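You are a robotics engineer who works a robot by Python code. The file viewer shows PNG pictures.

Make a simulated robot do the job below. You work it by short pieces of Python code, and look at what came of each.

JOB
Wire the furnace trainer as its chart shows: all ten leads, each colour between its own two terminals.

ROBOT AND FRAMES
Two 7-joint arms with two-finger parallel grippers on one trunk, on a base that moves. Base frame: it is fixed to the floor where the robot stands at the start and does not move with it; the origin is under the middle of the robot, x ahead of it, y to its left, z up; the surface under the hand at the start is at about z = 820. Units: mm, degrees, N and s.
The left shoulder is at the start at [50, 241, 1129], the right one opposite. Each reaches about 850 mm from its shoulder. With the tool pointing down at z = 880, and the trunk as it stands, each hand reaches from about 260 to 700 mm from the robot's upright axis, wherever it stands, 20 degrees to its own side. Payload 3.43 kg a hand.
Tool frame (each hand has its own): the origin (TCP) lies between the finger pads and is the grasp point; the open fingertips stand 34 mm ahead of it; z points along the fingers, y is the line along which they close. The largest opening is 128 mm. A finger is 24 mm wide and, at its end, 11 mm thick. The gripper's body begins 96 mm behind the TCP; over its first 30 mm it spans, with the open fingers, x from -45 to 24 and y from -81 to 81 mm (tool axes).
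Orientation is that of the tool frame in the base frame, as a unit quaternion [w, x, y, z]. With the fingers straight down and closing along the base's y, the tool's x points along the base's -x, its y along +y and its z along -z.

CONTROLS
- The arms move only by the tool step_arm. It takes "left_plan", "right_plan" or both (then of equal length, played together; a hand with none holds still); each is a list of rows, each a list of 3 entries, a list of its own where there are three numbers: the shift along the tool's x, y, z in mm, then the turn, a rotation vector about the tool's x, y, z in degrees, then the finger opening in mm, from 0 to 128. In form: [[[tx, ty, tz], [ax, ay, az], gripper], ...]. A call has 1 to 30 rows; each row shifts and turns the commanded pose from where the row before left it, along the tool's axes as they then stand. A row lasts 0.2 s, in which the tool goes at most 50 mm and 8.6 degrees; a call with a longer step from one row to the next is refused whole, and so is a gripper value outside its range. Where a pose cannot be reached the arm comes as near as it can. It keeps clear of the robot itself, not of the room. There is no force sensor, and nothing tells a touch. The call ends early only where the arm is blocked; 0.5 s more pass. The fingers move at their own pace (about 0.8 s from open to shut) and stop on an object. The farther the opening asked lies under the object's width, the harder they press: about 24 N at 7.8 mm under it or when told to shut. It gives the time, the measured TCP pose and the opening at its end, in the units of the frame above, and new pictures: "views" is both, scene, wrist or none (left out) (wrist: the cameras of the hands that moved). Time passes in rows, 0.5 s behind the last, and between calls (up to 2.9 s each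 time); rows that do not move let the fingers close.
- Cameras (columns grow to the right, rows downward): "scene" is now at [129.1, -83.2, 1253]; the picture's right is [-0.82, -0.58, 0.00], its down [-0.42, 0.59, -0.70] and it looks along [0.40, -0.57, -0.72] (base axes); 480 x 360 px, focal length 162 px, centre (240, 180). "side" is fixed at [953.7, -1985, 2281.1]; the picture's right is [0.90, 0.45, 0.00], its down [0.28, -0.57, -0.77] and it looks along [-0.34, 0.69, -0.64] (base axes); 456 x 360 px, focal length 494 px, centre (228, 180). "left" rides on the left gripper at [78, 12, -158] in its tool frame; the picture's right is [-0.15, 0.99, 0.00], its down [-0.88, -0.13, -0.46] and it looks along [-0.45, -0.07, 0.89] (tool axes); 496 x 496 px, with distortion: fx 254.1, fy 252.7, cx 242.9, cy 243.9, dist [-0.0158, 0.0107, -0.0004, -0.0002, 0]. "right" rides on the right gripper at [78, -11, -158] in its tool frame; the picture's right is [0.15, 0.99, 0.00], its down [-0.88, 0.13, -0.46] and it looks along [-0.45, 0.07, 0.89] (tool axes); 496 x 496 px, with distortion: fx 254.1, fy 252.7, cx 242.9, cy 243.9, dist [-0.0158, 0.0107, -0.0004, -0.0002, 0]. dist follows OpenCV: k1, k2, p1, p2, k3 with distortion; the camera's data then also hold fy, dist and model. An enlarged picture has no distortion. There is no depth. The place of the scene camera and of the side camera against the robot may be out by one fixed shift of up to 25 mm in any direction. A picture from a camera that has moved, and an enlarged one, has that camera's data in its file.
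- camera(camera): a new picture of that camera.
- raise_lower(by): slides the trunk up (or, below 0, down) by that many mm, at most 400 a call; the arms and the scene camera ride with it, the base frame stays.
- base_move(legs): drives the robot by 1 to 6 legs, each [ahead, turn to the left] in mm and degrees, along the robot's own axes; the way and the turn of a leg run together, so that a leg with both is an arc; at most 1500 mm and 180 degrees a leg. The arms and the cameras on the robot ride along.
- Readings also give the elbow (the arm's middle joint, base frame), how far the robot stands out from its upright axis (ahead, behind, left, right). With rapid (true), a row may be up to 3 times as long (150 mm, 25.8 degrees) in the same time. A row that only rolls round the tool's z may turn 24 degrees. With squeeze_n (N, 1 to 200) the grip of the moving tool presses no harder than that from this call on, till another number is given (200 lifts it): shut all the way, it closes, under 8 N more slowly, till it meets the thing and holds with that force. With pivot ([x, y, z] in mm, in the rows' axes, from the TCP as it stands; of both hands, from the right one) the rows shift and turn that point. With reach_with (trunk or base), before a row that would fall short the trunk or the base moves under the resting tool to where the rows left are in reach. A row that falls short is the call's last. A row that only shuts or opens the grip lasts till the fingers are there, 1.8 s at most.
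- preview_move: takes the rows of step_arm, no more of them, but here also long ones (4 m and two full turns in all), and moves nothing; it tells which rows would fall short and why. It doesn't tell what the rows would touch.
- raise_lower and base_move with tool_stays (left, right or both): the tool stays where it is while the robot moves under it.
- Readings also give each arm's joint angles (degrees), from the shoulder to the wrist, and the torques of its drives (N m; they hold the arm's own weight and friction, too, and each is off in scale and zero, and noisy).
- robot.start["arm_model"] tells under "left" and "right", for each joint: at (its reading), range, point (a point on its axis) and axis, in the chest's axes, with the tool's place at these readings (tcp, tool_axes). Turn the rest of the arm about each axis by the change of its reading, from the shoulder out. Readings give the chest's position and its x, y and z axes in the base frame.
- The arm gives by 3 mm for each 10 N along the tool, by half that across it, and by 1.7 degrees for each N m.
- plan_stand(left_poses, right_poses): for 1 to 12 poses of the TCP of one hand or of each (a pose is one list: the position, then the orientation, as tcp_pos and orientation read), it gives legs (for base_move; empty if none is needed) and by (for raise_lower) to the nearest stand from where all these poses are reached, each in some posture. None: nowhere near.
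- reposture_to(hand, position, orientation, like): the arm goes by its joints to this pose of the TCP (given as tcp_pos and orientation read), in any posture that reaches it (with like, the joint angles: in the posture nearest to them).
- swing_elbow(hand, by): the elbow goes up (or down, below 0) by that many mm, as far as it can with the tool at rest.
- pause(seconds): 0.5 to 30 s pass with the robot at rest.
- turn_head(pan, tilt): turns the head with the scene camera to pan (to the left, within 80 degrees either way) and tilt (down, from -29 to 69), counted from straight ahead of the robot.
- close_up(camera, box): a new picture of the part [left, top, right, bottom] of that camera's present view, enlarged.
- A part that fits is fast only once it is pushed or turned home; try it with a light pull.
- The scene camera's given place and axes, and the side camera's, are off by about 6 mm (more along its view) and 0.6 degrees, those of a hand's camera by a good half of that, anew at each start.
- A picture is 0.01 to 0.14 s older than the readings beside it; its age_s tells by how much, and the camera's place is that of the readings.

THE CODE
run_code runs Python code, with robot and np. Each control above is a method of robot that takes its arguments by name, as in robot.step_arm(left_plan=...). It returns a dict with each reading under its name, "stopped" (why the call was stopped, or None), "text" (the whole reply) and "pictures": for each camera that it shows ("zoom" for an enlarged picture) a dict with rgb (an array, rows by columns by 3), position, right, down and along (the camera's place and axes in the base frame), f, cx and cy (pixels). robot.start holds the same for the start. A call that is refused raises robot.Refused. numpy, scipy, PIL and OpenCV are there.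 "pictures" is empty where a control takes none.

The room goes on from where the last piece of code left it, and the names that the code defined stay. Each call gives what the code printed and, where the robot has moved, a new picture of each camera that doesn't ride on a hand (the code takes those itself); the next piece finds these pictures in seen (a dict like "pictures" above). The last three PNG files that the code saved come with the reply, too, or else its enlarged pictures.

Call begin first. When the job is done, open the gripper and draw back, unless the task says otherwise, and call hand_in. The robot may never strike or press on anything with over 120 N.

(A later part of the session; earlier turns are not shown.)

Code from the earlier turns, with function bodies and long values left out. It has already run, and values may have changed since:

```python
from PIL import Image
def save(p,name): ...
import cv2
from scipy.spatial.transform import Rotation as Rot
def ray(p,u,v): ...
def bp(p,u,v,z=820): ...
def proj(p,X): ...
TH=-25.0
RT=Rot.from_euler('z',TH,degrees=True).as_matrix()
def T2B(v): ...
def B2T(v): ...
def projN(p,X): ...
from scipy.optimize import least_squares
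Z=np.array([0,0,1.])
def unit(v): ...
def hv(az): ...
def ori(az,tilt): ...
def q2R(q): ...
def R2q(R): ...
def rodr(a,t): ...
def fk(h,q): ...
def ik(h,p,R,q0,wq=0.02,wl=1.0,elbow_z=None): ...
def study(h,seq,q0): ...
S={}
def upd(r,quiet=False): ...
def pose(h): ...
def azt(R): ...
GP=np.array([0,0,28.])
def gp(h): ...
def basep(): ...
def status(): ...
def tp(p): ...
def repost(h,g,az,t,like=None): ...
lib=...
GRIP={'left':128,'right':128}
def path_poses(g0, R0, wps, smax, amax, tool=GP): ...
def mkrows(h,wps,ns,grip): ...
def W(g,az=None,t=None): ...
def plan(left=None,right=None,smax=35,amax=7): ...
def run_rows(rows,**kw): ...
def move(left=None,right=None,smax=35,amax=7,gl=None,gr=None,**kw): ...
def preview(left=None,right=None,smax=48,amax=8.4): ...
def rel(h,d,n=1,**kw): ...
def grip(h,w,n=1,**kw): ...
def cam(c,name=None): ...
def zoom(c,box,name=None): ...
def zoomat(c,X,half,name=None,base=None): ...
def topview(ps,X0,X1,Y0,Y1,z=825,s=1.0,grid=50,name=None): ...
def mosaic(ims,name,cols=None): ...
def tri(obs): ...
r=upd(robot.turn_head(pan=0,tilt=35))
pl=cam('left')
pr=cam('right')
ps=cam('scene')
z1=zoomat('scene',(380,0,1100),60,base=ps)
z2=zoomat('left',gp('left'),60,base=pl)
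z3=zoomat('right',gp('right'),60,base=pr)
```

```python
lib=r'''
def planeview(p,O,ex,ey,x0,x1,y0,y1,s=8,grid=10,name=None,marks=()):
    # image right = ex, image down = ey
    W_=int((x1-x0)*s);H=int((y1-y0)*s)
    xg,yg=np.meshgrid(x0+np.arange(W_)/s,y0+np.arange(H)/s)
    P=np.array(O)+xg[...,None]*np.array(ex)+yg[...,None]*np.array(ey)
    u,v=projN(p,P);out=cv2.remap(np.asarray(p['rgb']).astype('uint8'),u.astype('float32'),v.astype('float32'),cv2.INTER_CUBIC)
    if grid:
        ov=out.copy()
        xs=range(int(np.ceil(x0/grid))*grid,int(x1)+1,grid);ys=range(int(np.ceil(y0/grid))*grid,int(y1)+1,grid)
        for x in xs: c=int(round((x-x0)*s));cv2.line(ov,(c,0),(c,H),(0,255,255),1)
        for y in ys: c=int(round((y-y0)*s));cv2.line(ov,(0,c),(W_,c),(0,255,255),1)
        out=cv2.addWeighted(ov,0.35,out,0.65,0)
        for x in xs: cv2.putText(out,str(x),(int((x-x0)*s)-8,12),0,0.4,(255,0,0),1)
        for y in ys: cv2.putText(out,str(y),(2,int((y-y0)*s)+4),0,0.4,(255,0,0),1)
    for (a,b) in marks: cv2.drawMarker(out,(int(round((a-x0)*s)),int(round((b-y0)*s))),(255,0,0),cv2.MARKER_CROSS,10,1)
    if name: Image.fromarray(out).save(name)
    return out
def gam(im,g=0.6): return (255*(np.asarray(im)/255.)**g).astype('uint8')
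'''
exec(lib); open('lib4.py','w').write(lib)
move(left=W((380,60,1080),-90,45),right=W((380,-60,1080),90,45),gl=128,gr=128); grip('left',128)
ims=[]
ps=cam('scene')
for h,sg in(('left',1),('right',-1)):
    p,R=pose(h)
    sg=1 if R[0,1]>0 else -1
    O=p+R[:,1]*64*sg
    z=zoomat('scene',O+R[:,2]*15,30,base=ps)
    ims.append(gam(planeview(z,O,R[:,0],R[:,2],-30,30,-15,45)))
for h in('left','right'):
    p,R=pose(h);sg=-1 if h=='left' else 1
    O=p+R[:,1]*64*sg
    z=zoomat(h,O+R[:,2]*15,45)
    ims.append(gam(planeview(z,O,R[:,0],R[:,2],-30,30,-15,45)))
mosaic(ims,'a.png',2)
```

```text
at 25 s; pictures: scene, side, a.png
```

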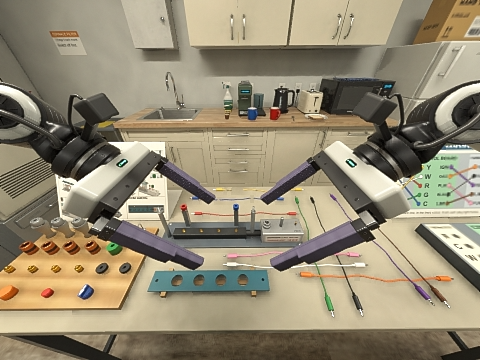

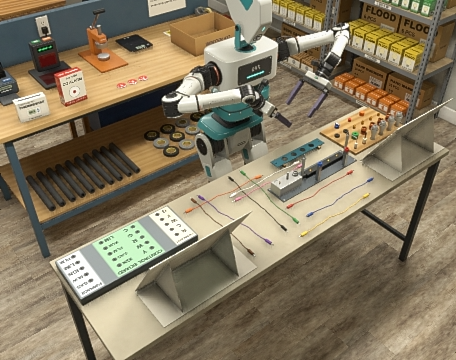

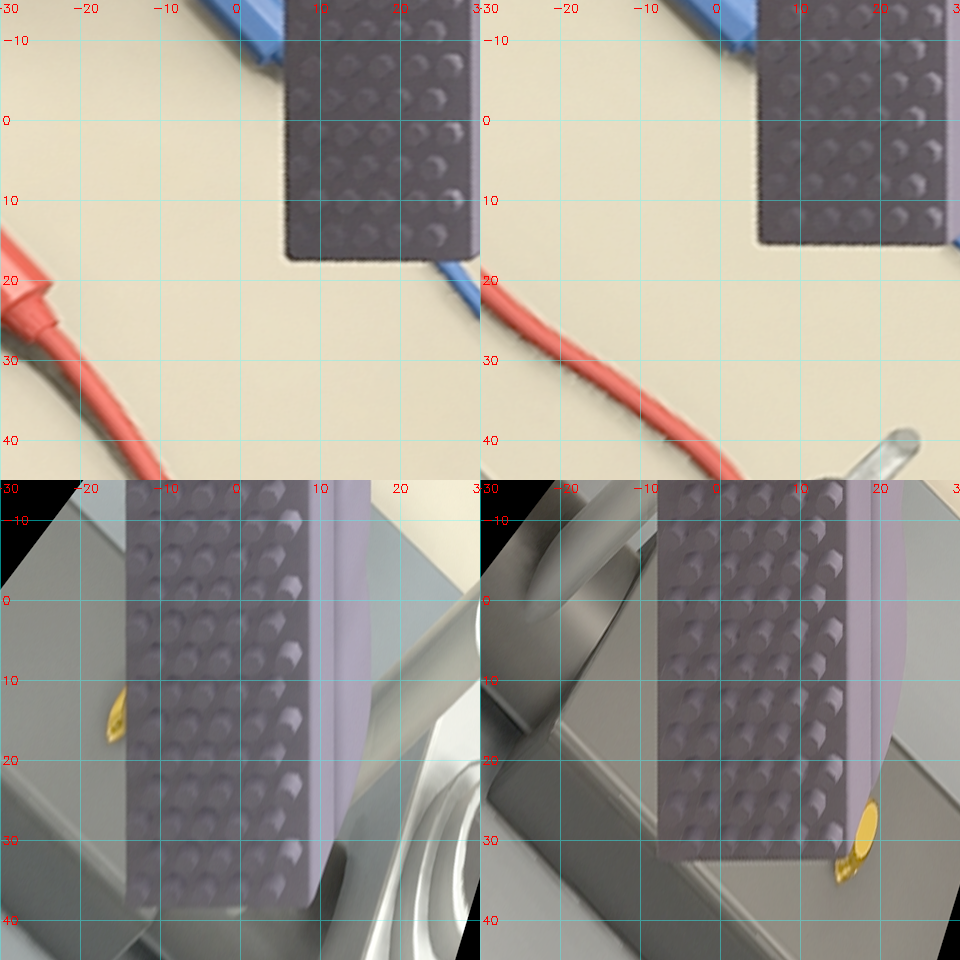

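```python
print('wheel L',bp(pl,322,240,z=120),bp(pl,345,262,z=120),'wheel R',bp(pr,662-496,235,z=120),bp(pr,632-496,260,z=120))
print('torso front',bp(pl,412,165,z=850))
sd=tp(seen['side'])
for nm,uv,z in [('rear bench corner',(3,133),880),('rear bench leg foot',(47,251),0),('rear bench right',(240,42),880),('leg',(403,262),0),('leg2',(90,358),300)]:
    print(nm,bp(sd,*uv,z=z))
r=upd(robot.turn_head(pan=-45,tilt=40)); ps=tp(r['pictures']['scene'])
move(left=W((380,130,1100),-90,30),right=W((380,-130,1100),90,30),gl=30,gr=30)
z=zoom('side',[0,150,266,360],'a.png')
```

```text
wheel L [  81.  -208.1  120. ] [  1.7 -92.1 120. ] wheel R [ 96.4 234.9 120. ] [ -9.1  99.1 120. ]
torso front [  81.3 -106.2  850. ]
rear bench corner [-626.9 -989.5  880. ]
rear bench leg foot [-621.8 -973.9    0. ]
rear bench right [-723.7  641.7  880. ]
leg [804.3 672.4   0. ]
leg2 [  404.2 -1134.8   300. ]
at 28 s; pictures: scene, side, a.png
```

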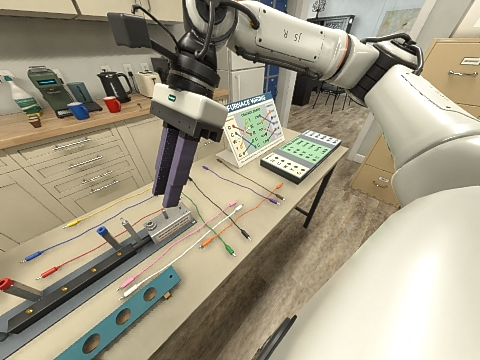

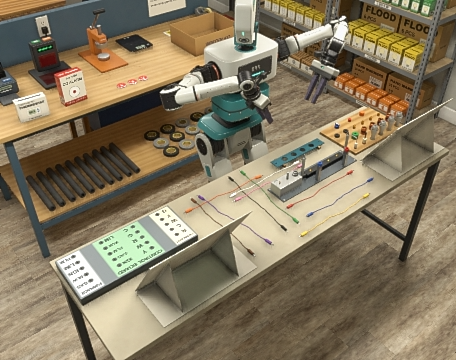

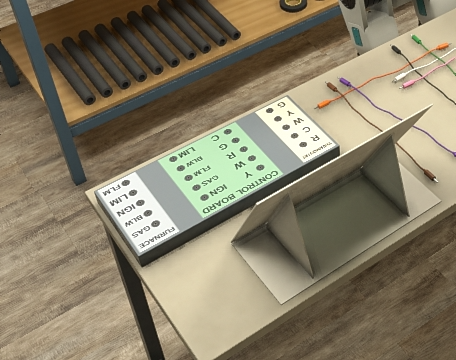

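```python
lib=r'''
def wrap(a): return (a+180)%360-180
def drive(X,Y,hd=0,back=False):
    x,y,a=basep();d=np.hypot(X-x,Y-y);legs=[]
    if d>8:
        b=np.degrees(np.arctan2(Y-y,X-x))
        if back: b=wrap(b+180);d=-d
        if abs(wrap(b-a))>0.3: legs.append([0,float(wrap(b-a))])
        legs.append([float(d),0]);a=b
    if abs(wrap(hd-a))>0.3: legs.append([0,float(wrap(hd-a))])
    if legs: r=upd(robot.base_move(legs=legs))
    print('base',basep())
'''
exec(lib); open('lib5.py','w').write(lib)
drive(0,-840,0); status()
r=upd(robot.turn_head(pan=0,tilt=42))
mosaic([cam('left'),cam('right')],'a.png')
```

```text
base [  12.  -819.5   -1.5]
left gp [ 395.7 -693.2 1101.3] az/tilt/roll [-90.6  29.7  -0.5] grip 30.4 q [ 129.   60. -110.  117.  -50.   70.  -37.] elb [ 217. -325. 1302.]
right gp [ 389.9 -954.  1102. ] az/tilt/roll [89.3 29.8 -0.1] grip 29.9 q [110.  58. -88. 115. -56.  78. -32.] elb [  215. -1321.  1263.]
base [  12.  -819.5   -1.5] chest z 1196.1 t 39.9
at 41 s; pictures: scene, side, a.png
```

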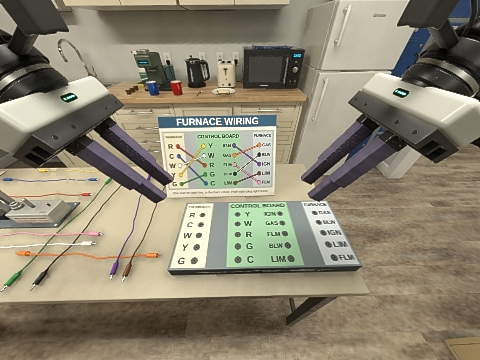

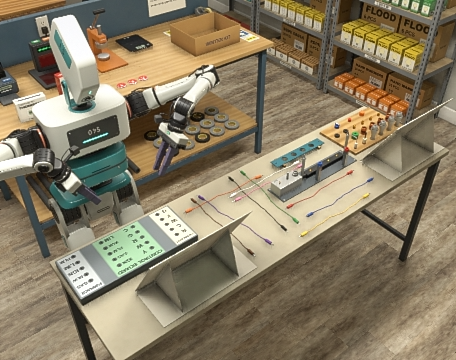

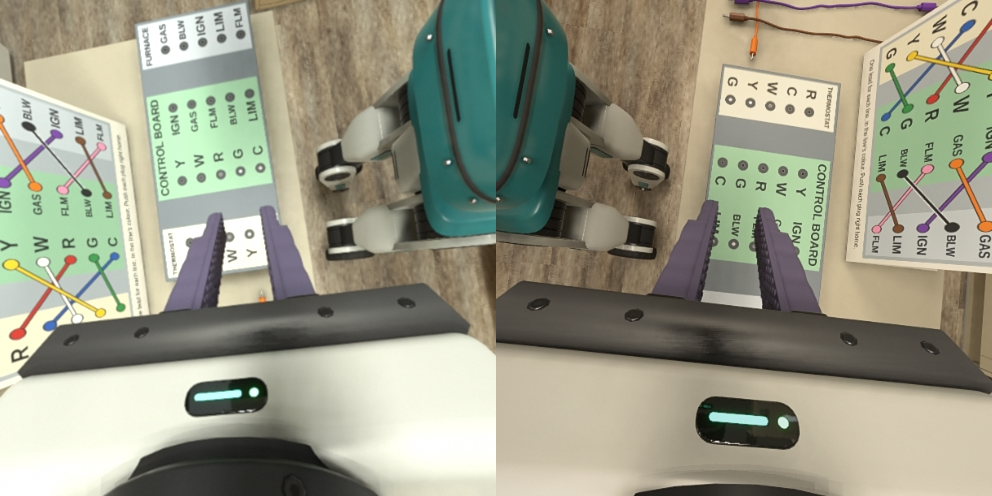

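```python
z1=zoom('scene',[155,110,290,211]);z2=zoom('scene',[160,170,365,290]);mosaic([z1,z2],'a.png')
move(left=W((400,-660,950),-90,30),right=W((400,-1100,1000),90,30),gl=100,gr=100)
pl=cam('left');z=zoomat('left',(400,-810,860),70,base=pl);mosaic([pl,z],'b.png')
topview([pl,z],280,560,-1160,-600,z=860,s=2.5,grid=20,name='c.png');status()
```

```text
left gp [ 398.7 -661.3  946.8] az/tilt/roll [-90.2  30.   -0.3] grip 99.7 q [ 112.   67. -120.  121.  -66.   55.  -46.] elb [ 208. -303. 1239.]
right gp [  400.7 -1100.6  1001.1] az/tilt/roll [89.9 30.1 -0.1] grip 99.7 q [ 96.  78. -91. 109. -61.  80. -62.] elb [  128. -1365.  1203.]
base [  12.1 -819.5   -1.5] chest z 1195.1 t 43.1
at 43 s; pictures: scene, side, a.png, b.png, c.png
```

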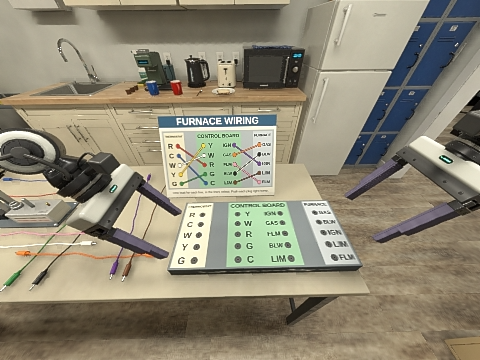

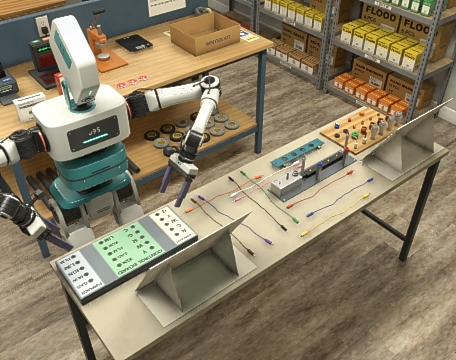

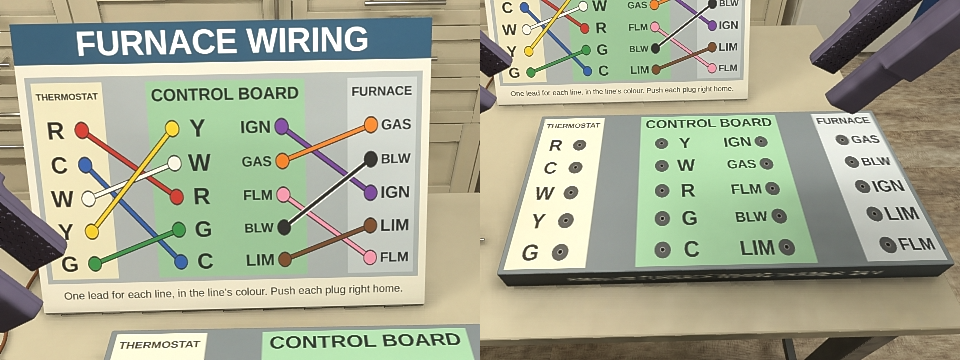

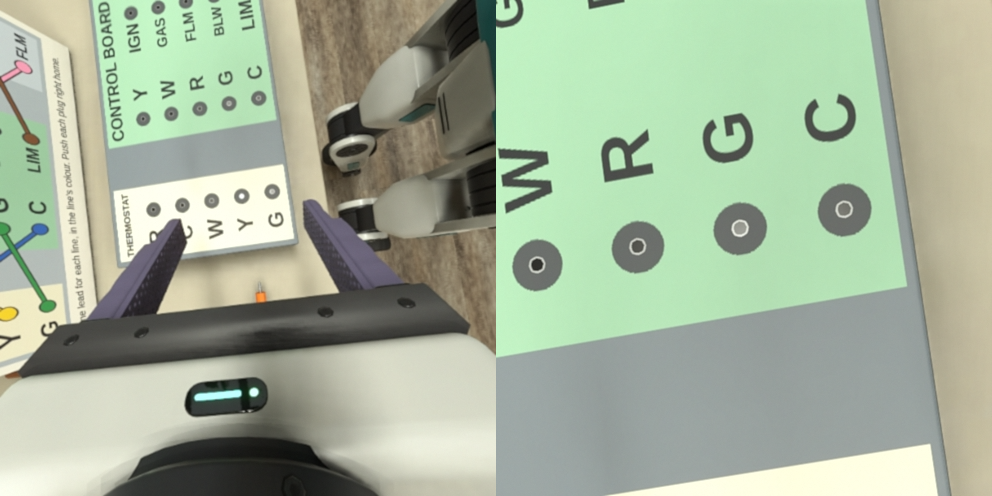

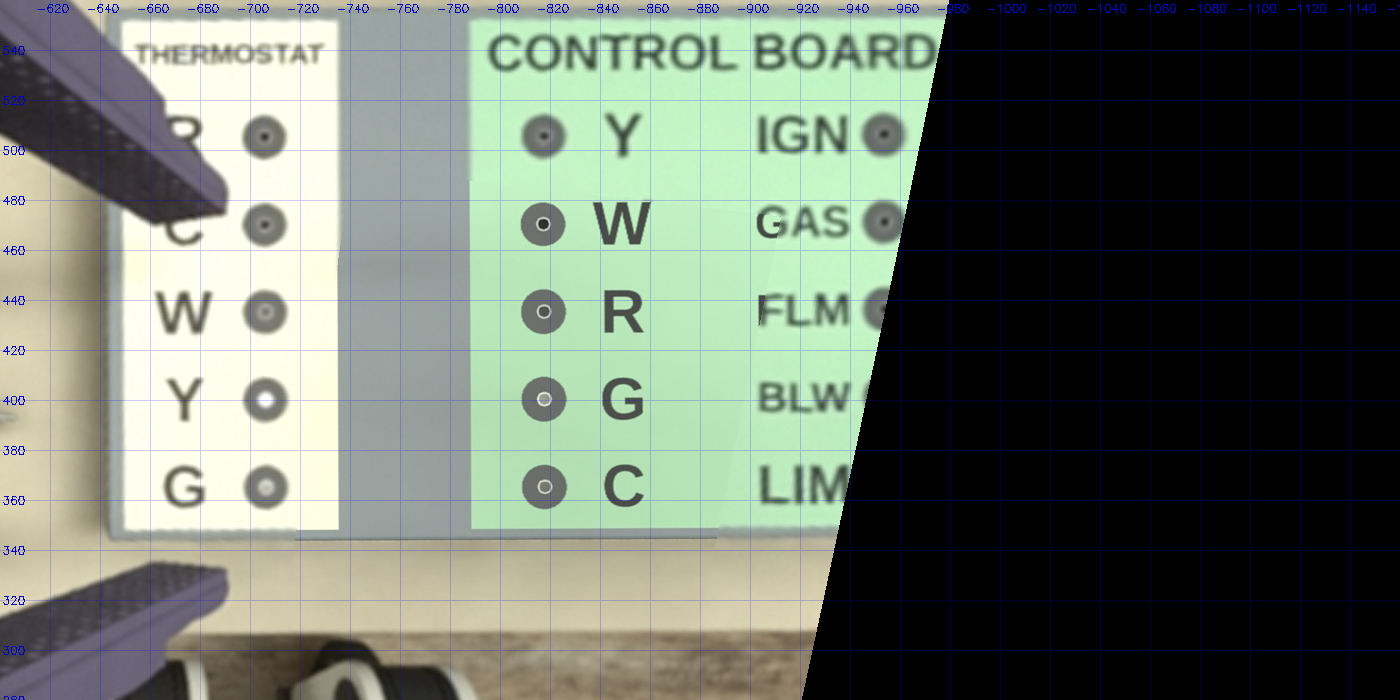

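```python
lib=r'''
from scipy import ndimage as ndi
def find_disc(p,C,rad=8.75,srch=9,s=5):
    # returns centre on plane z=C[2], rms, inlier share, radius
    half=rad+srch+5;n=int(2*half*s);a=(np.arange(n)-n/2+.5)/s
    xg,yg=np.meshgrid(a,a);P=np.stack([C[0]+xg,C[1]+yg,np.full_like(xg,C[2])],-1)
    u,v=projN(p,P);rgb=np.asarray(p['rgb']);H,W_=rgb.shape[:2]
    g=cv2.remap(rgb[...,1].astype('float32'),u.astype('float32'),v.astype('float32'),cv2.INTER_LINEAR,borderValue=0)
    ok=(u>1)&(v>1)&(u<W_-2)&(v<H-2)
    k=int((rad+3)*s);b=np.hypot(*np.meshgrid(np.arange(-k,k+1),np.arange(-k,k+1)))/s
    ins=((b>rad-4)&(b<rad-0.7)).astype('float32');out=((b>rad+0.7)&(b<rad+3)).astype('float32')
    sc=cv2.filter2D(g,-1,out/out.sum()-ins/ins.sum());sc[np.hypot(xg,yg)>srch]=-1e9
    i,j=np.unravel_index(np.argmax(sc),sc.shape)
    if sc[i,j]<35 or not ok[i,j]: return None
    c=np.array([a[j],a[i]]);th=np.linspace(0,2*np.pi,72,endpoint=False);rr=np.arange(rad-2.5,rad+2.5,0.1);pts=[]
    for t in th:
        x=c[0]+rr*np.cos(t);y=c[1]+rr*np.sin(t);co=[y*s+n/2-.5,x*s+n/2-.5]
        if ndi.map_coordinates(ok.astype(float),co,order=0).min()<1: continue
        pr=ndi.map_coordinates(g,co,order=1);lo=pr[:6].mean();hi=pr[-6:].mean()
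        if hi-lo<45: continue
        r_=rr[0]-.05+0.1*np.clip((hi-pr)/(hi-lo),0,1).sum();pts.append(c+r_*np.array([np.cos(t),np.sin(t)]))
    if len(pts)<40: return None
    pts=np.array(pts);f=lambda x:np.hypot(*(pts-x[:2]).T)-x[2]
    s_=least_squares(f,[c[0],c[1],rad],loss='cauchy',f_scale=0.15);e=f(s_.x);inl=np.abs(e)<0.35
    if inl.sum()<40: return None
    return np.array([C[0]+s_.x[0],C[1]+s_.x[1],C[2]]),e[inl].std(),inl.sum()/72,s_.x[2]
'''
exec(lib); open('lib6.py','w').write(lib)
SOCK0={(c,r):np.array([505.5-35*r,[-706,-817,-953,-1064][c],860.]) for c in range(4) for r in range(5)}
CAL=[]
def calshot(h):
    p,R=pose(h);raw=cam(h)
    pics=[zoom(h,b) for b in([20,0,260,240],[220,0,460,240],[120,100,360,340])]
    CAL.append(dict(h=h,p=p,R=R,raw=raw,pics=pics,w=S[h+'_grip_width']))
    n=sum(find_disc(q,C) is not None for q in pics for C in SOCK0.values());print(h,gp(h),np.array(azt(R)),n)
move(right=W((380,-1250,1080),90,30),gl=128,gr=128)
for g,az,t in [((430,-720,930),-90,45),((430,-780,920),-90,20),((420,-800,930),-90,-10),((400,-760,960),-130,20),((420,-800,930),-165,5),((430,-730,930),-60,35),((430,-860,950),-90,40)]:
    move(left=W(g,az,t));calshot('left')
move(left=W((380,-520,1080),-90,30))
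for g,az,t in [((430,-1050,930),90,45),((430,-990,920),90,20),((420,-970,930),90,-10),((400,-1010,960),130,20),((420,-970,930),165,5),((430,-1040,930),60,35),((430,-880,950),90,40)]:
    move(right=W(g,az,t));calshot('right')
status()
```

```text
left [ 432.6 -717.7  931.1] [-89.5  45.5   0.2] 30
left [ 426.9 -781.2  921.1] [-90.1  19.9   0.1] 22
left [ 420.4 -799.5  929.3] [-89.9 -10.2  -0.1] 16
left [ 400.8 -759.7  959.5] [-130.4   20.4   -0.4] 21
left [ 419.4 -800.3  930.8] [-164.8    5.2    0.6] 21
left [ 430.3 -728.5  928.6] [-60.   35.2  -0. ] 22
left [ 428.3 -860.8  950.6] [-90.5  39.8   0.2] 24
right [  429.8 -1048.6   926.4] [90.1 45.   0. ] 28
right [ 430.7 -989.7  921.6] [89.8 19.8 -0.2] 19
right [ 418.2 -969.5  928.3] [ 89.9 -10.1   0.4] 11
right [  401.3 -1010.4   961. ] [130.1  20.3   0.3] 17
right [ 420.5 -969.9  930.3] [165.    5.4  -0.4] 5
right [  429.9 -1041.    929.7] [60.2 35.3  0.2] 20
right [ 430.5 -880.7  948.8] [89.9 40.   0.1] 23
left gp [ 376.2 -522.2 1077.7] az/tilt/roll [-89.6  30.2  -0.3] grip 128.0 q [113.  87. -93. 112. -55.  91. -57.] elb [ 117. -273. 1209.]
right gp [ 430.5 -880.7  948.8] az/tilt/roll [89.9 40.   0.1] grip 127.8 q [ 88.  51. -96. 111. -68.  50. -42.] elb [  258. -1297.  1193.]
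base [  12.  -819.5   -1.5] chest z 1198.5 t 73.6
at 74 s; pictures: scene, side, 133_zoom.png, 134_zoom.png, 135_zoom.png
```

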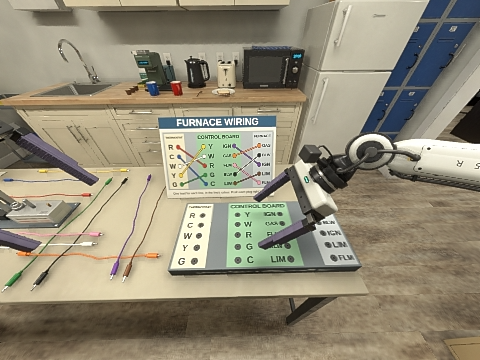

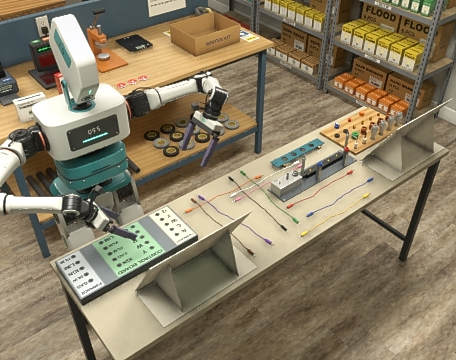

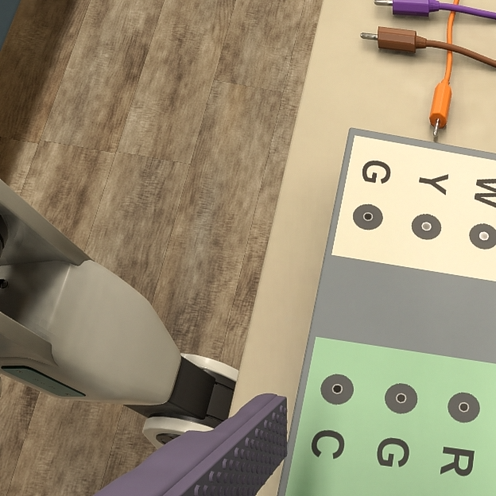

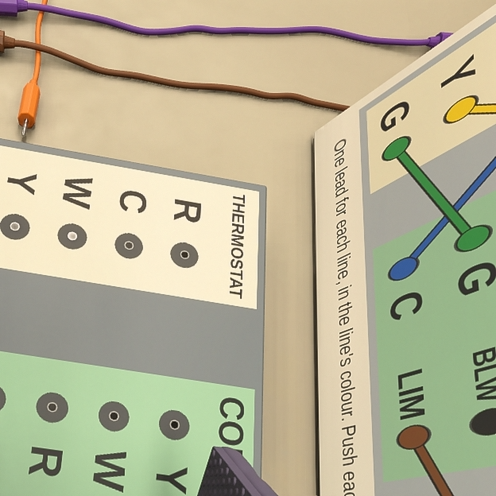

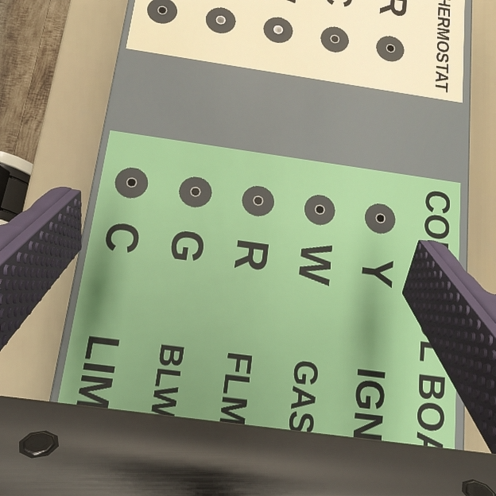

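```python
np.set_printoptions(precision=2,suppress=True,linewidth=170)
def camR(p): return np.stack([p['right'],p['down'],p['along']],1)
for c in CAL:
    raw=c['raw'];print(c['h'],c['R'].T@(raw['position']-c['p']),np.degrees(Rot.from_matrix(c['R'].T@camR(raw)).as_rotvec()))
OBS=[]
for i,c in enumerate(CAL):
    for q in c['pics']:
        for k,C in SOCK0.items():
            d=find_disc(q,C,srch=13,rad=9)
            if d is not None and d[2]>0.8:
                uv=proj(q,d[0]);OBS.append((i,k,np.array([(uv[0]-q['cx'])/q['f'],(uv[1]-q['cy'])/q['f']])))
print(len(OBS))
oi=np.array([o[0] for o in OBS]);oc=np.array([o[1][0] for o in OBS]);orr=np.array([o[1][1] for o in OBS]);oxy=np.array([o[2] for o in OBS])
def grid(x):
    X0,Y0,z,yaw,pitch,d1,d2,d3=x[:8];Rz=Rot.from_euler('z',yaw,degrees=True).as_matrix()
    return lambda c,r: np.array([X0,Y0,z])+np.stack([-pitch*np.array(r),-np.array([0,d1,d1+d2,d1+d2+d3])[c],0*np.array(r)],-1)@Rz.T
def res(x,full=False):
    G=grid(x)(oc,orr);e=np.zeros((len(OBS),2));pri=[]
    for i,c in enumerate(CAL):
        m=x[8:14] if c['h']=='left' else x[14:20];n=x[20+6*i:26+6*i]
        Rc=camR(c['raw']);pc=c['raw']['position']
        pc=pc+Rc@m[:3];Rc=Rc@Rot.from_rotvec(np.radians(m[3:])).as_matrix()
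        Rn=Rot.from_rotvec(np.radians(n[3:])).as_matrix();pc=c['p']+n[:3]+Rn@(pc-c['p']);Rc=Rn@Rc
        s=oi==i;d=(G[s]-pc)@Rc;e[s]=(d[:,:2]/d[:,2:]-oxy[s])*520
        pri+= [n[:3]/0.7,n[3:]/0.2]
    if full: return e
    return np.concatenate([e.ravel()/0.4]+pri+[x[8:11]/4,x[11:14]/0.5,x[14:17]/4,x[17:20]/0.5])
x0=np.zeros(20+6*len(CAL));x0[:8]=[505,-706,860,0,35,111,136,111]
sol=least_squares(res,x0,loss='soft_l1');x=sol.x
print('panel',x[:8]);print('L',x[8:14],'R',x[14:20]);print(x[20:].reshape(-1,6));e=res(x,True);print(e.std(0),np.abs(e).max())
cov=np.linalg.inv(sol.jac.T@sol.jac);print(np.sqrt(np.diag(cov))[:20])
```

```text
left [  77.18   12.21 -158.42] [-20.17 -23.13  96.37]
left [  76.79   11.54 -158.31] [-20.12 -23.08  96.28]
left [  76.99   12.74 -157.86] [-20.24 -23.23  96.48]
left [  77.09   12.68 -157.73] [-20.16 -23.3   96.55]
left [  78.36   12.68 -156.19] [-20.18 -23.25  96.46]
left [  76.14   11.77 -157.75] [-20.   -23.23  96.36]
left [  76.18   12.12 -158.15] [-19.83 -23.33  96.17]
right [  78.17  -10.26 -159.47] [-22.48 -19.41  79.74]
right [  77.23  -11.04 -158.99] [-22.37 -19.17  79.86]
right [  75.5   -10.79 -160.27] [-22.31 -19.33  80.07]
right [  78.33  -11.52 -158.55] [-22.37 -19.28  79.87]
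right [  76.01  -13.03 -158.51] [-22.36 -19.43  80.02]
right [  77.63  -10.96 -159.92] [-22.44 -19.21  80.09]
right [  76.61   -9.94 -159.49] [-22.25 -19.18  79.97]
276
panel [ 509.01 -705.79  859.94    0.15   36.18  115.56  140.8   115.6 ]
L [ 0.44  0.97 -9.17 -0.03 -0.13 -0.02] R [ 1.26  1.75  3.   -0.18  0.07 -0.2 ]
[[ 0.64 -0.07 -0.38  0.03 -0.07 -0.04]
 [-0.13  0.66 -0.23  0.03 -0.07 -0.13]
 [ 0.48  0.12 -0.08 -0.04  0.01  0.06]
 [-0.61  0.31  0.64 -0.05  0.1   0.1 ]
 [ 0.62 -0.17  1.   -0.02 -0.08  0.05]
 [ 0.07 -0.65  0.23 -0.02  0.01  0.03]
 [-0.36 -1.23 -0.02 -0.    0.01 -0.07]
 [-0.53 -0.76 -0.2   0.05  0.12 -0.04]
 [-0.21 -0.21 -0.13 -0.05  0.02  0.03]
 [ 1.04  0.43 -0.8   0.06 -0.11  0.09]
 [ 0.97 -0.21 -0.07 -0.1  -0.03 -0.04]
 [-0.59  1.27  1.06  0.11 -0.01  0.02]
 [-0.11  0.29 -0.35  0.03  0.02  0.1 ]
 [-0.59  0.1   0.03 -0.03  0.02  0.03]]
[0.09 0.06] 0.339742220368765
[0.69 0.7  0.79 0.13 0.11 0.36 0.43 0.36 0.65 0.66 1.12 0.09 0.09 0.15 0.71 0.74 1.1  0.09 0.09 0.15]
at 74 s; pictures: none, as the robot has not moved
```

```python
def res2(y):
    x=y.copy();x[4:8]=[36,115,140,115];return np.concatenate([res(x),y[4:8]-[36,115,140,115]])
sol=least_squares(res2,x,loss='soft_l1');x=sol.x
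print('panel',x[:8]);print('L',x[8:14],'R',x[14:20]);e=res(x,True);print(e.std(0))
MC={'left':x[8:14].copy(),'right':x[14:20].copy()}
MOUNT={}
for h in MC:
    ps_=[];Rs=[]
    for c in CAL:
        if c['h']!=h: continue
        Rc=camR(c['raw']);pc=c['raw']['position']+Rc@MC[h][:3];Rc=Rc@Rot.from_rotvec(np.radians(MC[h][3:])).as_matrix()
        ps_.append(c['R'].T@(pc-c['p']));Rs.append(c['R'].T@Rc)
    MOUNT[h]=(np.mean(ps_,0),Rot.from_matrix(Rs).mean().as_matrix());print(h,MOUNT[h][0],np.std(ps_,0))
PAN=x[:8].copy()
def toolcam(p,h):
    q=dict(p);q['position']=MOUNT[h][0];q['right'],q['down'],q['along']=MOUNT[h][1].T;return q
def draw(p,polys,col=(255,0,0),im=None):
    im=np.ascontiguousarray(np.asarray(p['rgb']).astype('uint8')).copy() if im is None else im
    for P in polys:
        uv=np.array([proj(p,X) for X in P])
        if len(uv)==1: cv2.drawMarker(im,tuple(int(round(a)) for a in uv[0]),col,cv2.MARKER_CROSS,9,1)
        else: cv2.polylines(im,[np.round(uv*16).astype(np.int32)],False,col,1,cv2.LINE_AA,4)
    return im
move(left=W((400,-700,1000),-90,45),right=W((400,-950,1000),90,45),gl=30,gr=30);grip('left',30)
ims=[]
for h in('left','right'):
    w=S[h+'_grip_width'];z=toolcam(zoom(h,[195,170,295,270]),h)
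    ims.append(draw(z,[[(12,s*w/2,0),(12,s*w/2,34),(-12,s*w/2,34),(-12,s*w/2,0)] for s in(1,-1)]))
mosaic(ims,'a.png')
```

```text
panel [ 508.68 -706.59  860.15    0.14   36.    115.    140.    115.  ]
L [ 0.24  0.44 -7.93 -0.04 -0.13 -0.01] R [ 1.37  1.08  4.21 -0.19  0.07 -0.19]
[0.1  0.06]
left [  80.12   12.96 -165.03] [0.7  0.44 0.7 ]
right [  74.42   -9.3  -156.06] [1.   0.93 0.62]
at 76 s; pictures: scene, side, a.png
```

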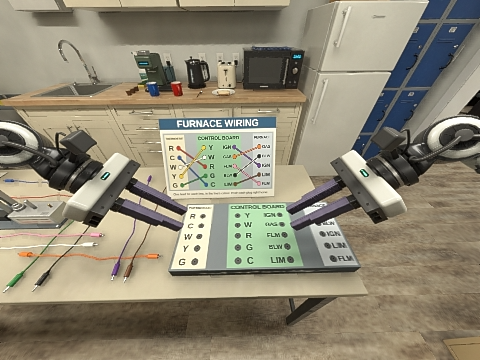

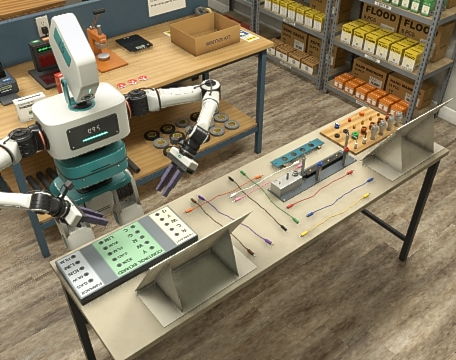

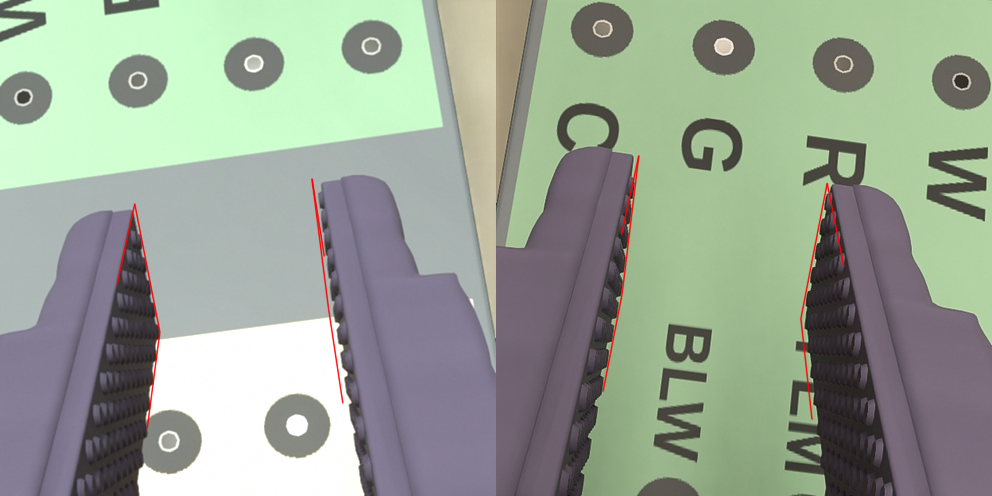

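```python
lib=r'''
def fixcam(p,h):
    # mean of the two readings of the camera pose, with the calibrated mount
    Rc=camR(p);pc=p['position']+Rc@MC[h][:3];Rc=Rc@Rot.from_rotvec(np.radians(MC[h][3:])).as_matrix()
    t,R=pose(h);pc2=t+R@MOUNT[h][0];Rc2=R@MOUNT[h][1]
    Rm=Rot.from_matrix([Rot.from_matrix(Rc).as_matrix(),Rc2]).mean().as_matrix()
    q=dict(p);q['position']=(pc+pc2)/2;q['right'],q['down'],q['along']=Rm.T;q['h']=h
    return q
def hcam(h): return fixcam(cam(h),h)
def hzoom(h,box): return fixcam(zoom(h,box),h)
def hzoomat(h,X,half,base=None):
    p=base or hcam(h);u,v=proj(p,X);u=np.clip(u,half,496-half);v=np.clip(v,half,496-half)
    return hzoom(h,[u-half,v-half,u+half,v+half])
def ready(z=1060):
    x,y,a=basep();Rz=Rot.from_euler('z',a,degrees=True).as_matrix();o=np.array([x,y,0])
    move(left=W(o+Rz@[380,140,z],-90+a,20),right=W(o+Rz@[380,-140,z],90+a,20))
'''
exec(lib); open('lib7.py','w').write(lib)
import pickle; pickle.dump((MC,MOUNT,PAN),open('cal.pkl','wb'))
ready()
drive(20,-300,0)
move(left=W((400,-60,1040),-90,30),right=W((420,-420,960),90,0),gl=100,gr=100)
pl=hcam('left');pr=hcam('right')
mosaic([pl,pr],'a.png');status()
```

```text
base [  27.26 -300.76    0.  ]
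left gp [ 398.63  -58.67 1043.85] az/tilt/roll [-90.3   30.     0.07] grip 100.1 q [110.  79. -99. 116. -58.  80. -54.] elb [ 152.  239. 1225.]
right gp [ 421.1  -421.04  962.  ] az/tilt/roll [90.25 -0.19 -0.12] grip 99.4 q [ 104.   35. -101.  114.  -81.   83.  -13.] elb [ 334. -705. 1260.]
base [  27.26 -300.76    0.  ] chest z 1203.1 t 89.0
at 89 s; pictures: scene, side, a.png
```

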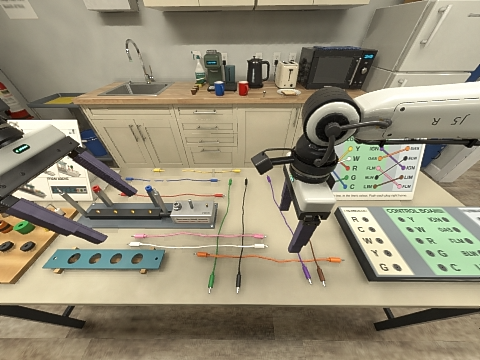

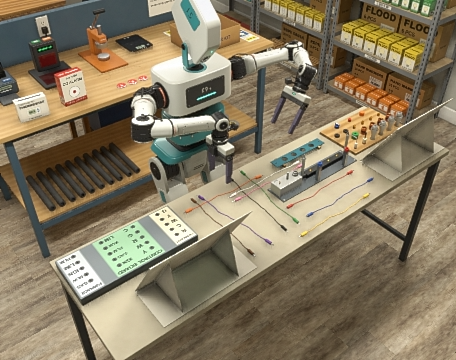

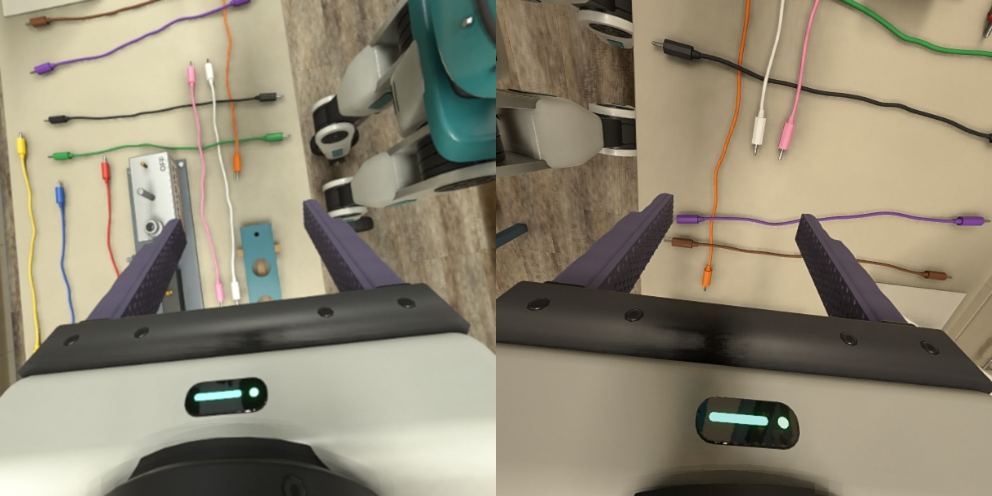

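```python
lib=r'''
PL=dict(r=6.3,L=28.,pin=14.,rp=2.0,rel=8.)
ZP=826.1
def lab(rgb): return cv2.cvtColor(np.asarray(rgb).astype('float32')/255,cv2.COLOR_RGB2Lab)
def plug_sil(c,F,d):
    # F centre of front face, d pin direction, c camera place -> points, outward normals (3D), kind
    v=unit(F-d*10-c);n=unit(np.cross(d,v));m=np.cross(n,d)  # m: away from the camera, across the axis
    r,L,pin,rp=PL['r'],PL['L'],PL['pin'],PL['rp'];P=[];N=[];K=[];ca=d@v;dp=unit(d-ca*v)
    for s in np.linspace(2,L-2,13):
        for sg in(1,-1): P.append(F-d*s+sg*r*n);N.append(sg*n);K.append(0)
    for end,sgn in((0,1),(-L,-1)):
        side=-np.sign(ca)*sgn
        for t in np.radians([-62,-52,-42,42,52,62] if (sgn<0 or ca<0.3) else [-62,-52,-42,-30,30,42,52,62]):
            rad=np.sin(t)*n+np.cos(t)*m*side;P.append(F+d*end+r*rad)
            tan=np.cos(t)*n-np.sin(t)*m*side;nn=unit(np.cross(tan,v));nn=nn*np.sign(nn@dp*sgn);N.append(nn);K.append(1)
    s0=2.0+(r*ca/np.sqrt(1-ca*ca) if ca>0 else 0)
    if s0<pin-rp:
        for s in np.linspace(s0,pin-rp,6):
            for sg in(1,-1): P.append(F+d*s+sg*rp*n);N.append(sg*n);K.append(2)
    if s0<pin+rp:
        for t in np.radians([-50,-25,0,25,50]):
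            nn=np.cos(t)*dp+np.sin(t)*n;P.append(F+d*(pin-rp)+rp*nn);N.append(nn);K.append(3)
    for s in(2,4,6):
        rr=4.2-1.4*s/8
        for sg in(1,-1): P.append(F-d*(L+s)+sg*rr*n);N.append(sg*n);K.append(4)
    return np.array(P),np.array(N),np.array(K)
def plug_draw(p,F,d,im=None,col=(0,255,255)):
    im=np.ascontiguousarray(np.asarray(p['rgb']).astype('uint8')).copy() if im is None else im
    P,N,K=plug_sil(p['position'],F,d);u,v=projN(p,P)
    for a,b in zip(u,v): cv2.circle(im,(int(round(a*16)),int(round(b*16))),16,col,-1,cv2.LINE_AA,4)
    return im
def edges(p,F,d,rng,occ=None):
    if 'lab' not in p: p['lab']=cv2.GaussianBlur(lab(p['rgb']),(0,0),0.8)
    P,N,K=plug_sil(p['position'],F,d);ts=np.arange(-rng,rng+.01,0.1)
    Q=P[:,None]+N[:,None]*ts[None,:,None];u,v=projN(p,Q)
    g=cv2.remap(p['lab'],u.astype('float32'),v.astype('float32'),cv2.INTER_CUBIC)
    gr=np.zeros(g.shape[:2]);dg=(g[:,4:]-g[:,:-4])*[0.8,1,1];gr[:,2:-2]=np.linalg.norm(dg,axis=2)
    gr=np.minimum(gr,30)*np.exp(-0.5*(ts/(rng*0.8))**2)
    j=gr.argmax(1);w=np.minimum(gr.max(1)/6,1);H,W_=p['rgb'].shape[:2]
    w[(u.min(1)<1)|(v.min(1)<1)|(u.max(1)>W_-2)|(v.max(1)>H-2)]=0;w[K==4]*=0.3
    if occ is not None: w[occ(p,P)]=0
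    return P+N*ts[j][:,None],N,w,K
def fit_plug(ps,F,d,mode='table',rngs=(3,2,1.2,0.8),occ=None,prior=None):
    F=np.array(F,float);d=unit(d)
    for rng in rngs:
        E=[edges(p,F,d,rng,occ) for p in ps];B=[plug_sil(p['position'],F,d)[0] for p in ps]
        A=[];b=[];Wt=[]
        for (Q,N,w,K),P in zip(E,B):
            A.append(np.c_[N,np.cross(P-F,N)*np.pi/180,(K==0)*1.]);b.append(((Q-P)*N).sum(1));Wt.append(w)
        A=np.vstack(A);b=np.concatenate(b);Wt=np.concatenate(Wt)
        sig=np.array([5,5,1e-3,1e-3,1e-3,10,0.3]) if mode=='table' else np.array(prior if prior is not None else [5,5,5,10,10,10,0.3])
        x=np.zeros(7)
        for it in range(12):
            e=A@x-b;w=Wt/(1+(e/max(0.25,rng*0.5/(1+it)))**2)/0.3**2
            x=np.linalg.solve(A.T@(A*w[:,None])+np.diag(1/sig**2),A.T@(w*b))
        F=F+x[:3];d=Rot.from_rotvec(np.radians(x[3:6])).apply(d)
    e=A@x-b;return F,d,((np.abs(e)<0.35)*Wt).sum()/max(Wt.sum(),1e-6)
def find_plug(p,xy,srch=20,z=None,dhint=None):
    z=z or ZP;s=3;half=srch+45;n=int(2*half*s);a=(np.arange(n)-n/2+.5)/s
    xg,yg=np.meshgrid(a,a);P=np.stack([xy[0]+xg,xy[1]+yg,np.full_like(xg,z)],-1);u,v=projN(p,P)
    g=lab(cv2.remap(np.asarray(p['rgb']).astype('uint8'),u.astype('float32'),v.astype('float32'),cv2.INTER_LINEAR));H,W_=p['rgb'].shape[:2]
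    ok=(u>1)&(v>1)&(u<W_-2)&(v<H-2);bg=np.median(g[ok&(np.hypot(xg,yg)<srch+20)],0);df=g-bg
    df[...,0]=np.where(df[...,0]>0,df[...,0]*1.3,df[...,0]*0.35);m=(np.linalg.norm(df,axis=2)>11)&ok
    m=ndi.binary_fill_holes(m) if False else cv2.morphologyEx(m.astype('uint8'),cv2.MORPH_CLOSE,np.ones((3,3),'uint8'))
    mo=cv2.morphologyEx(m,cv2.MORPH_OPEN,cv2.getStructuringElement(cv2.MORPH_ELLIPSE,(29,29)))
    lb,k=ndi.label(mo);best=None
    for i in range(1,k+1):
        q=lb==i;c=np.array([xg[q].mean(),yg[q].mean()]);ar=q.sum()/s/s
        if 200<ar<800 and(best is None or np.linalg.norm(c)<best[0]): best=(np.linalg.norm(c),c,q)
    if best is None: raise RuntimeError('no plug')
    _,c,q=best;w,V=np.linalg.eigh(np.cov(np.c_[xg[q],yg[q]].T));ax=V[:,1];col=np.median(g[q],0)
    sim=np.linalg.norm((g-col)*[.4,1,1],axis=2)<np.linalg.norm((bg-col)*[.4,1,1])*0.55
    al=(xg-c[0])*ax[0]+(yg-c[1])*ax[1];ac=np.abs(-(xg-c[0])*ax[1]+(yg-c[1])*ax[0])
    if dhint is not None: ax=ax*np.sign(ax@np.array(dhint)[:2])
    elif (sim&(al>18)&(al<45)&(ac<8)).sum()>(sim&(al<-18)&(al>-45)&(ac<8)).sum(): ax=-ax
    d=np.array([ax[0],ax[1],0]);F=np.array([xy[0]+c[0],xy[1]+c[1],z])+d*14.5
    return fit_plug([p],F,d)
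def azof(d): return np.degrees(np.arctan2(d[1],d[0]))
def crop(im,p,X,half=110):
    u,v=proj(p,X);H,W_=im.shape[:2];u=int(np.clip(u,half,W_-half));v=int(np.clip(v,half,H-half));return im[v-half:v+half,u-half:u+half]
'''
exec(lib); open('lib8.py','w').write(lib)
ims=[]
for uv in[(787-496,135),(760-496,130),(680-496,50)]:
    X=bp(pr,*uv,z=ZP);z=hzoomat('right',X,42,pr);F,d,qy=find_plug(z,X);print(F,azof(d),qy);ims.append(plug_draw(z,F,d))
mosaic(ims,'a.png')
```

```text
[ 467.89 -375.13  826.1 ] -94.12194755553293 0.9471831757195373
[ 436.32 -374.43  826.1 ] -88.776570105929 0.8057612272857902
[ 327.89 -297.36  826.1 ] 175.7735190916053 0.9112327760319879
at 89 s; pictures: a.png
```

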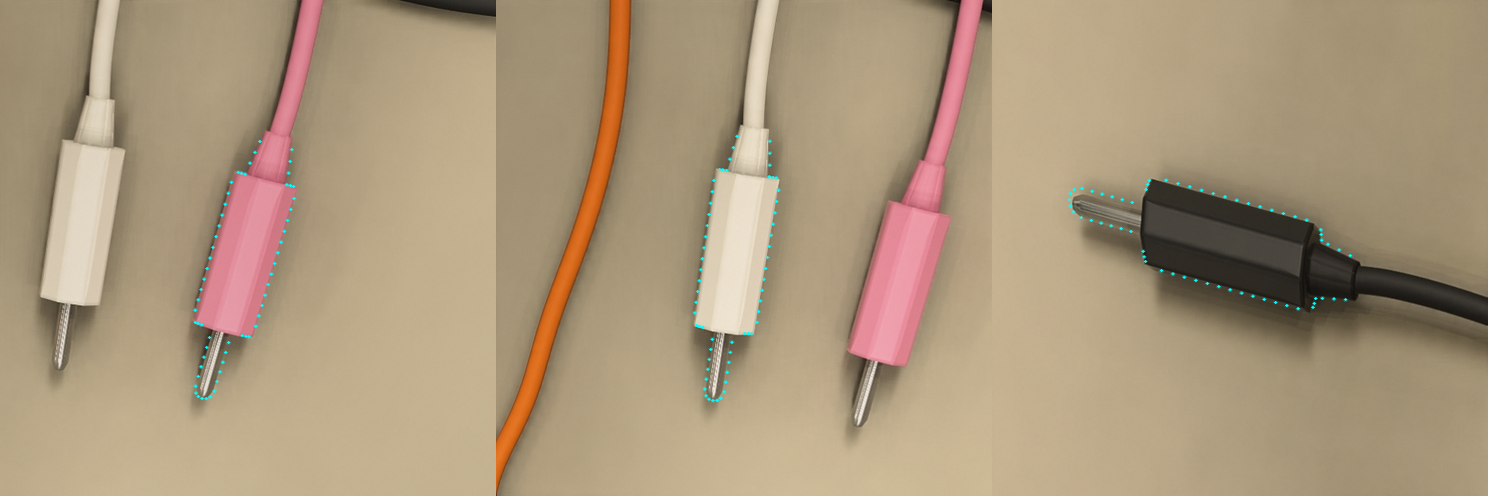

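```python
lib=r'''
TILT=45.
def nominal(tilt=TILT,back=21.,clr=1.0):
    t=np.radians(tilt);d=np.array([-np.cos(t),0,np.sin(t)]);dn=np.array([np.sin(t),0,np.cos(t)])
    return np.array([12,0,34.])+back*d-(ZP-820-clr)*dn,d
def pickpose(F,d,up=0,tilt=TILT,**kw):
    Ft,dt=nominal(tilt,**kw);R=ori(azof(d)+180,-tilt);p=np.array(F)-R@Ft+up*Z
    return (p+R@GP,R)
def toolof(p):
    h=p['h'];R=camR(p)@MOUNT[h][1].T;return p['position']-R@MOUNT[h][0],R
def occ_fingers(p,P,h=None,w=None):
    # points hidden by the fingers of hand h (default: the camera's own hand)
    h=h or p['h'];t,R=toolof(p) if p.get('h')==h else pose(h);w=w or S[h+'_grip_width']
    c=R.T@(p['position']-t);Q=(P-t)@R;s=np.linspace(0.004,0.7,300)
    X=Q[:,None]+(c-Q)[:,None]*s[None,:,None];ay=np.abs(X[...,1])
    ins=(np.abs(X[...,0])<12.6)&(X[...,2]<34.6)&(X[...,2]>-100)&(ay>w/2-0.8)&(ay<w/2+13+np.maximum(0,5-X[...,2])*0.12)
    return ins.any(1)
def shift(h,dp,dR=None,about=None,n=1,**kw):
    # small relative move in the table frame, rotation about a point
    p,R=pose(h);dR=np.eye(3) if dR is None else dR;a=p if about is None else np.array(about)
    p1=a+dR@(p-a)+np.array(dp,float);R1=dR@R
    return run_rows({h:mkrows(h,[(p1+R1@GP,R1)],[n],GRIP[h])},**kw)
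def goto_fine(h,p,wp,n=1):
    # move so that the tool, as estimated with picture p, reaches waypoint wp
    t,R=toolof(p);g=t+R@GP
    return shift(h,wp[0]-g,wp[1]@R.T,about=g,n=n)
PK={}
def locate(h,xy,half=42,srch=20,dhint=None):
    X=np.array([xy[0],xy[1],ZP]);z=hzoomat(h,X,half);F,d,qy=find_plug(z,X,srch,dhint=dhint)
    if np.linalg.norm(F-d*14-X)>12:
        z=hzoomat(h,F-d*12,half);F,d,qy=fit_plug([z],F,d)
    PK[h]=(F,d);print(h,'plug',F,'az',round(azof(d),1),'fit',round(qy,2));return plug_draw(z,F,d)
def prepick(h,open_=26,up=22,via=90):
    F,d=PK[h];move(**{h:[pickpose(F,d,via),pickpose(F,d,up)]},**{'g'+h[0]:open_})
    return repick(h)
def repick(h):
    F,d=PK[h];z=hzoomat(h,F-d*12,42);F2,d2,qy=fit_plug([z],F,d,occ=occ_fingers,rngs=(2.5,2,1.2,0.8))
    n=np.cross(Z,d);print(h,'refit: along',round((F2-F)@d,2),'across',round((F2-F)@n,2),'daz',round(wrap(azof(d2)-azof(d)),2),'fit',round(qy,2))
    PK[h+'2']=(F2,d2,z,qy);return plug_draw(z,F2,d2)
'''
exec(lib); open('lib9.py','w').write(lib)
i1=locate('right',(468,-361))
move(left=W((380,100,1080),-90,30))
F,d=PK['right'];preview(right=[pickpose(F,d,90),pickpose(F,d,0)])
i2=prepick('right',open_=23)
mosaic([i2,hcam('right')],'a.png');status()
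```

```text
right plug [ 467.86 -375.09  826.1 ] az -94.1 fit 0.96
right hand would fall short: row 6, 8 (row 6: the arm would meet the robot's body; short by 3.0 mm and 1.0 degrees; the last pose is in reach with the trunk moved by -100.0 mm; with reach_with the robot looks for a place from which the rows are in reach)
right refit: along -2.01 across -0.09 daz 0.23 fit 0.84
left gp [ 379.71   96.52 1078.  ] az/tilt/roll [-89.58  29.78  -0.29] grip 100.1 q [110.  91. -91.  98. -57. 102. -74.] elb [  91.  246. 1210.]
right gp [ 468.71 -359.34  899.15] az/tilt/roll [ 85.5  -44.84  -0.16] grip 23.2 q [  87.  -18. -113.   52.  -91.  114.  -17.] elb [ 365. -431. 1181.]
base [  27.3  -300.85    0.  ] chest z 1204.0 t 93.0
at 93 s; pictures: scene, side, a.png
```

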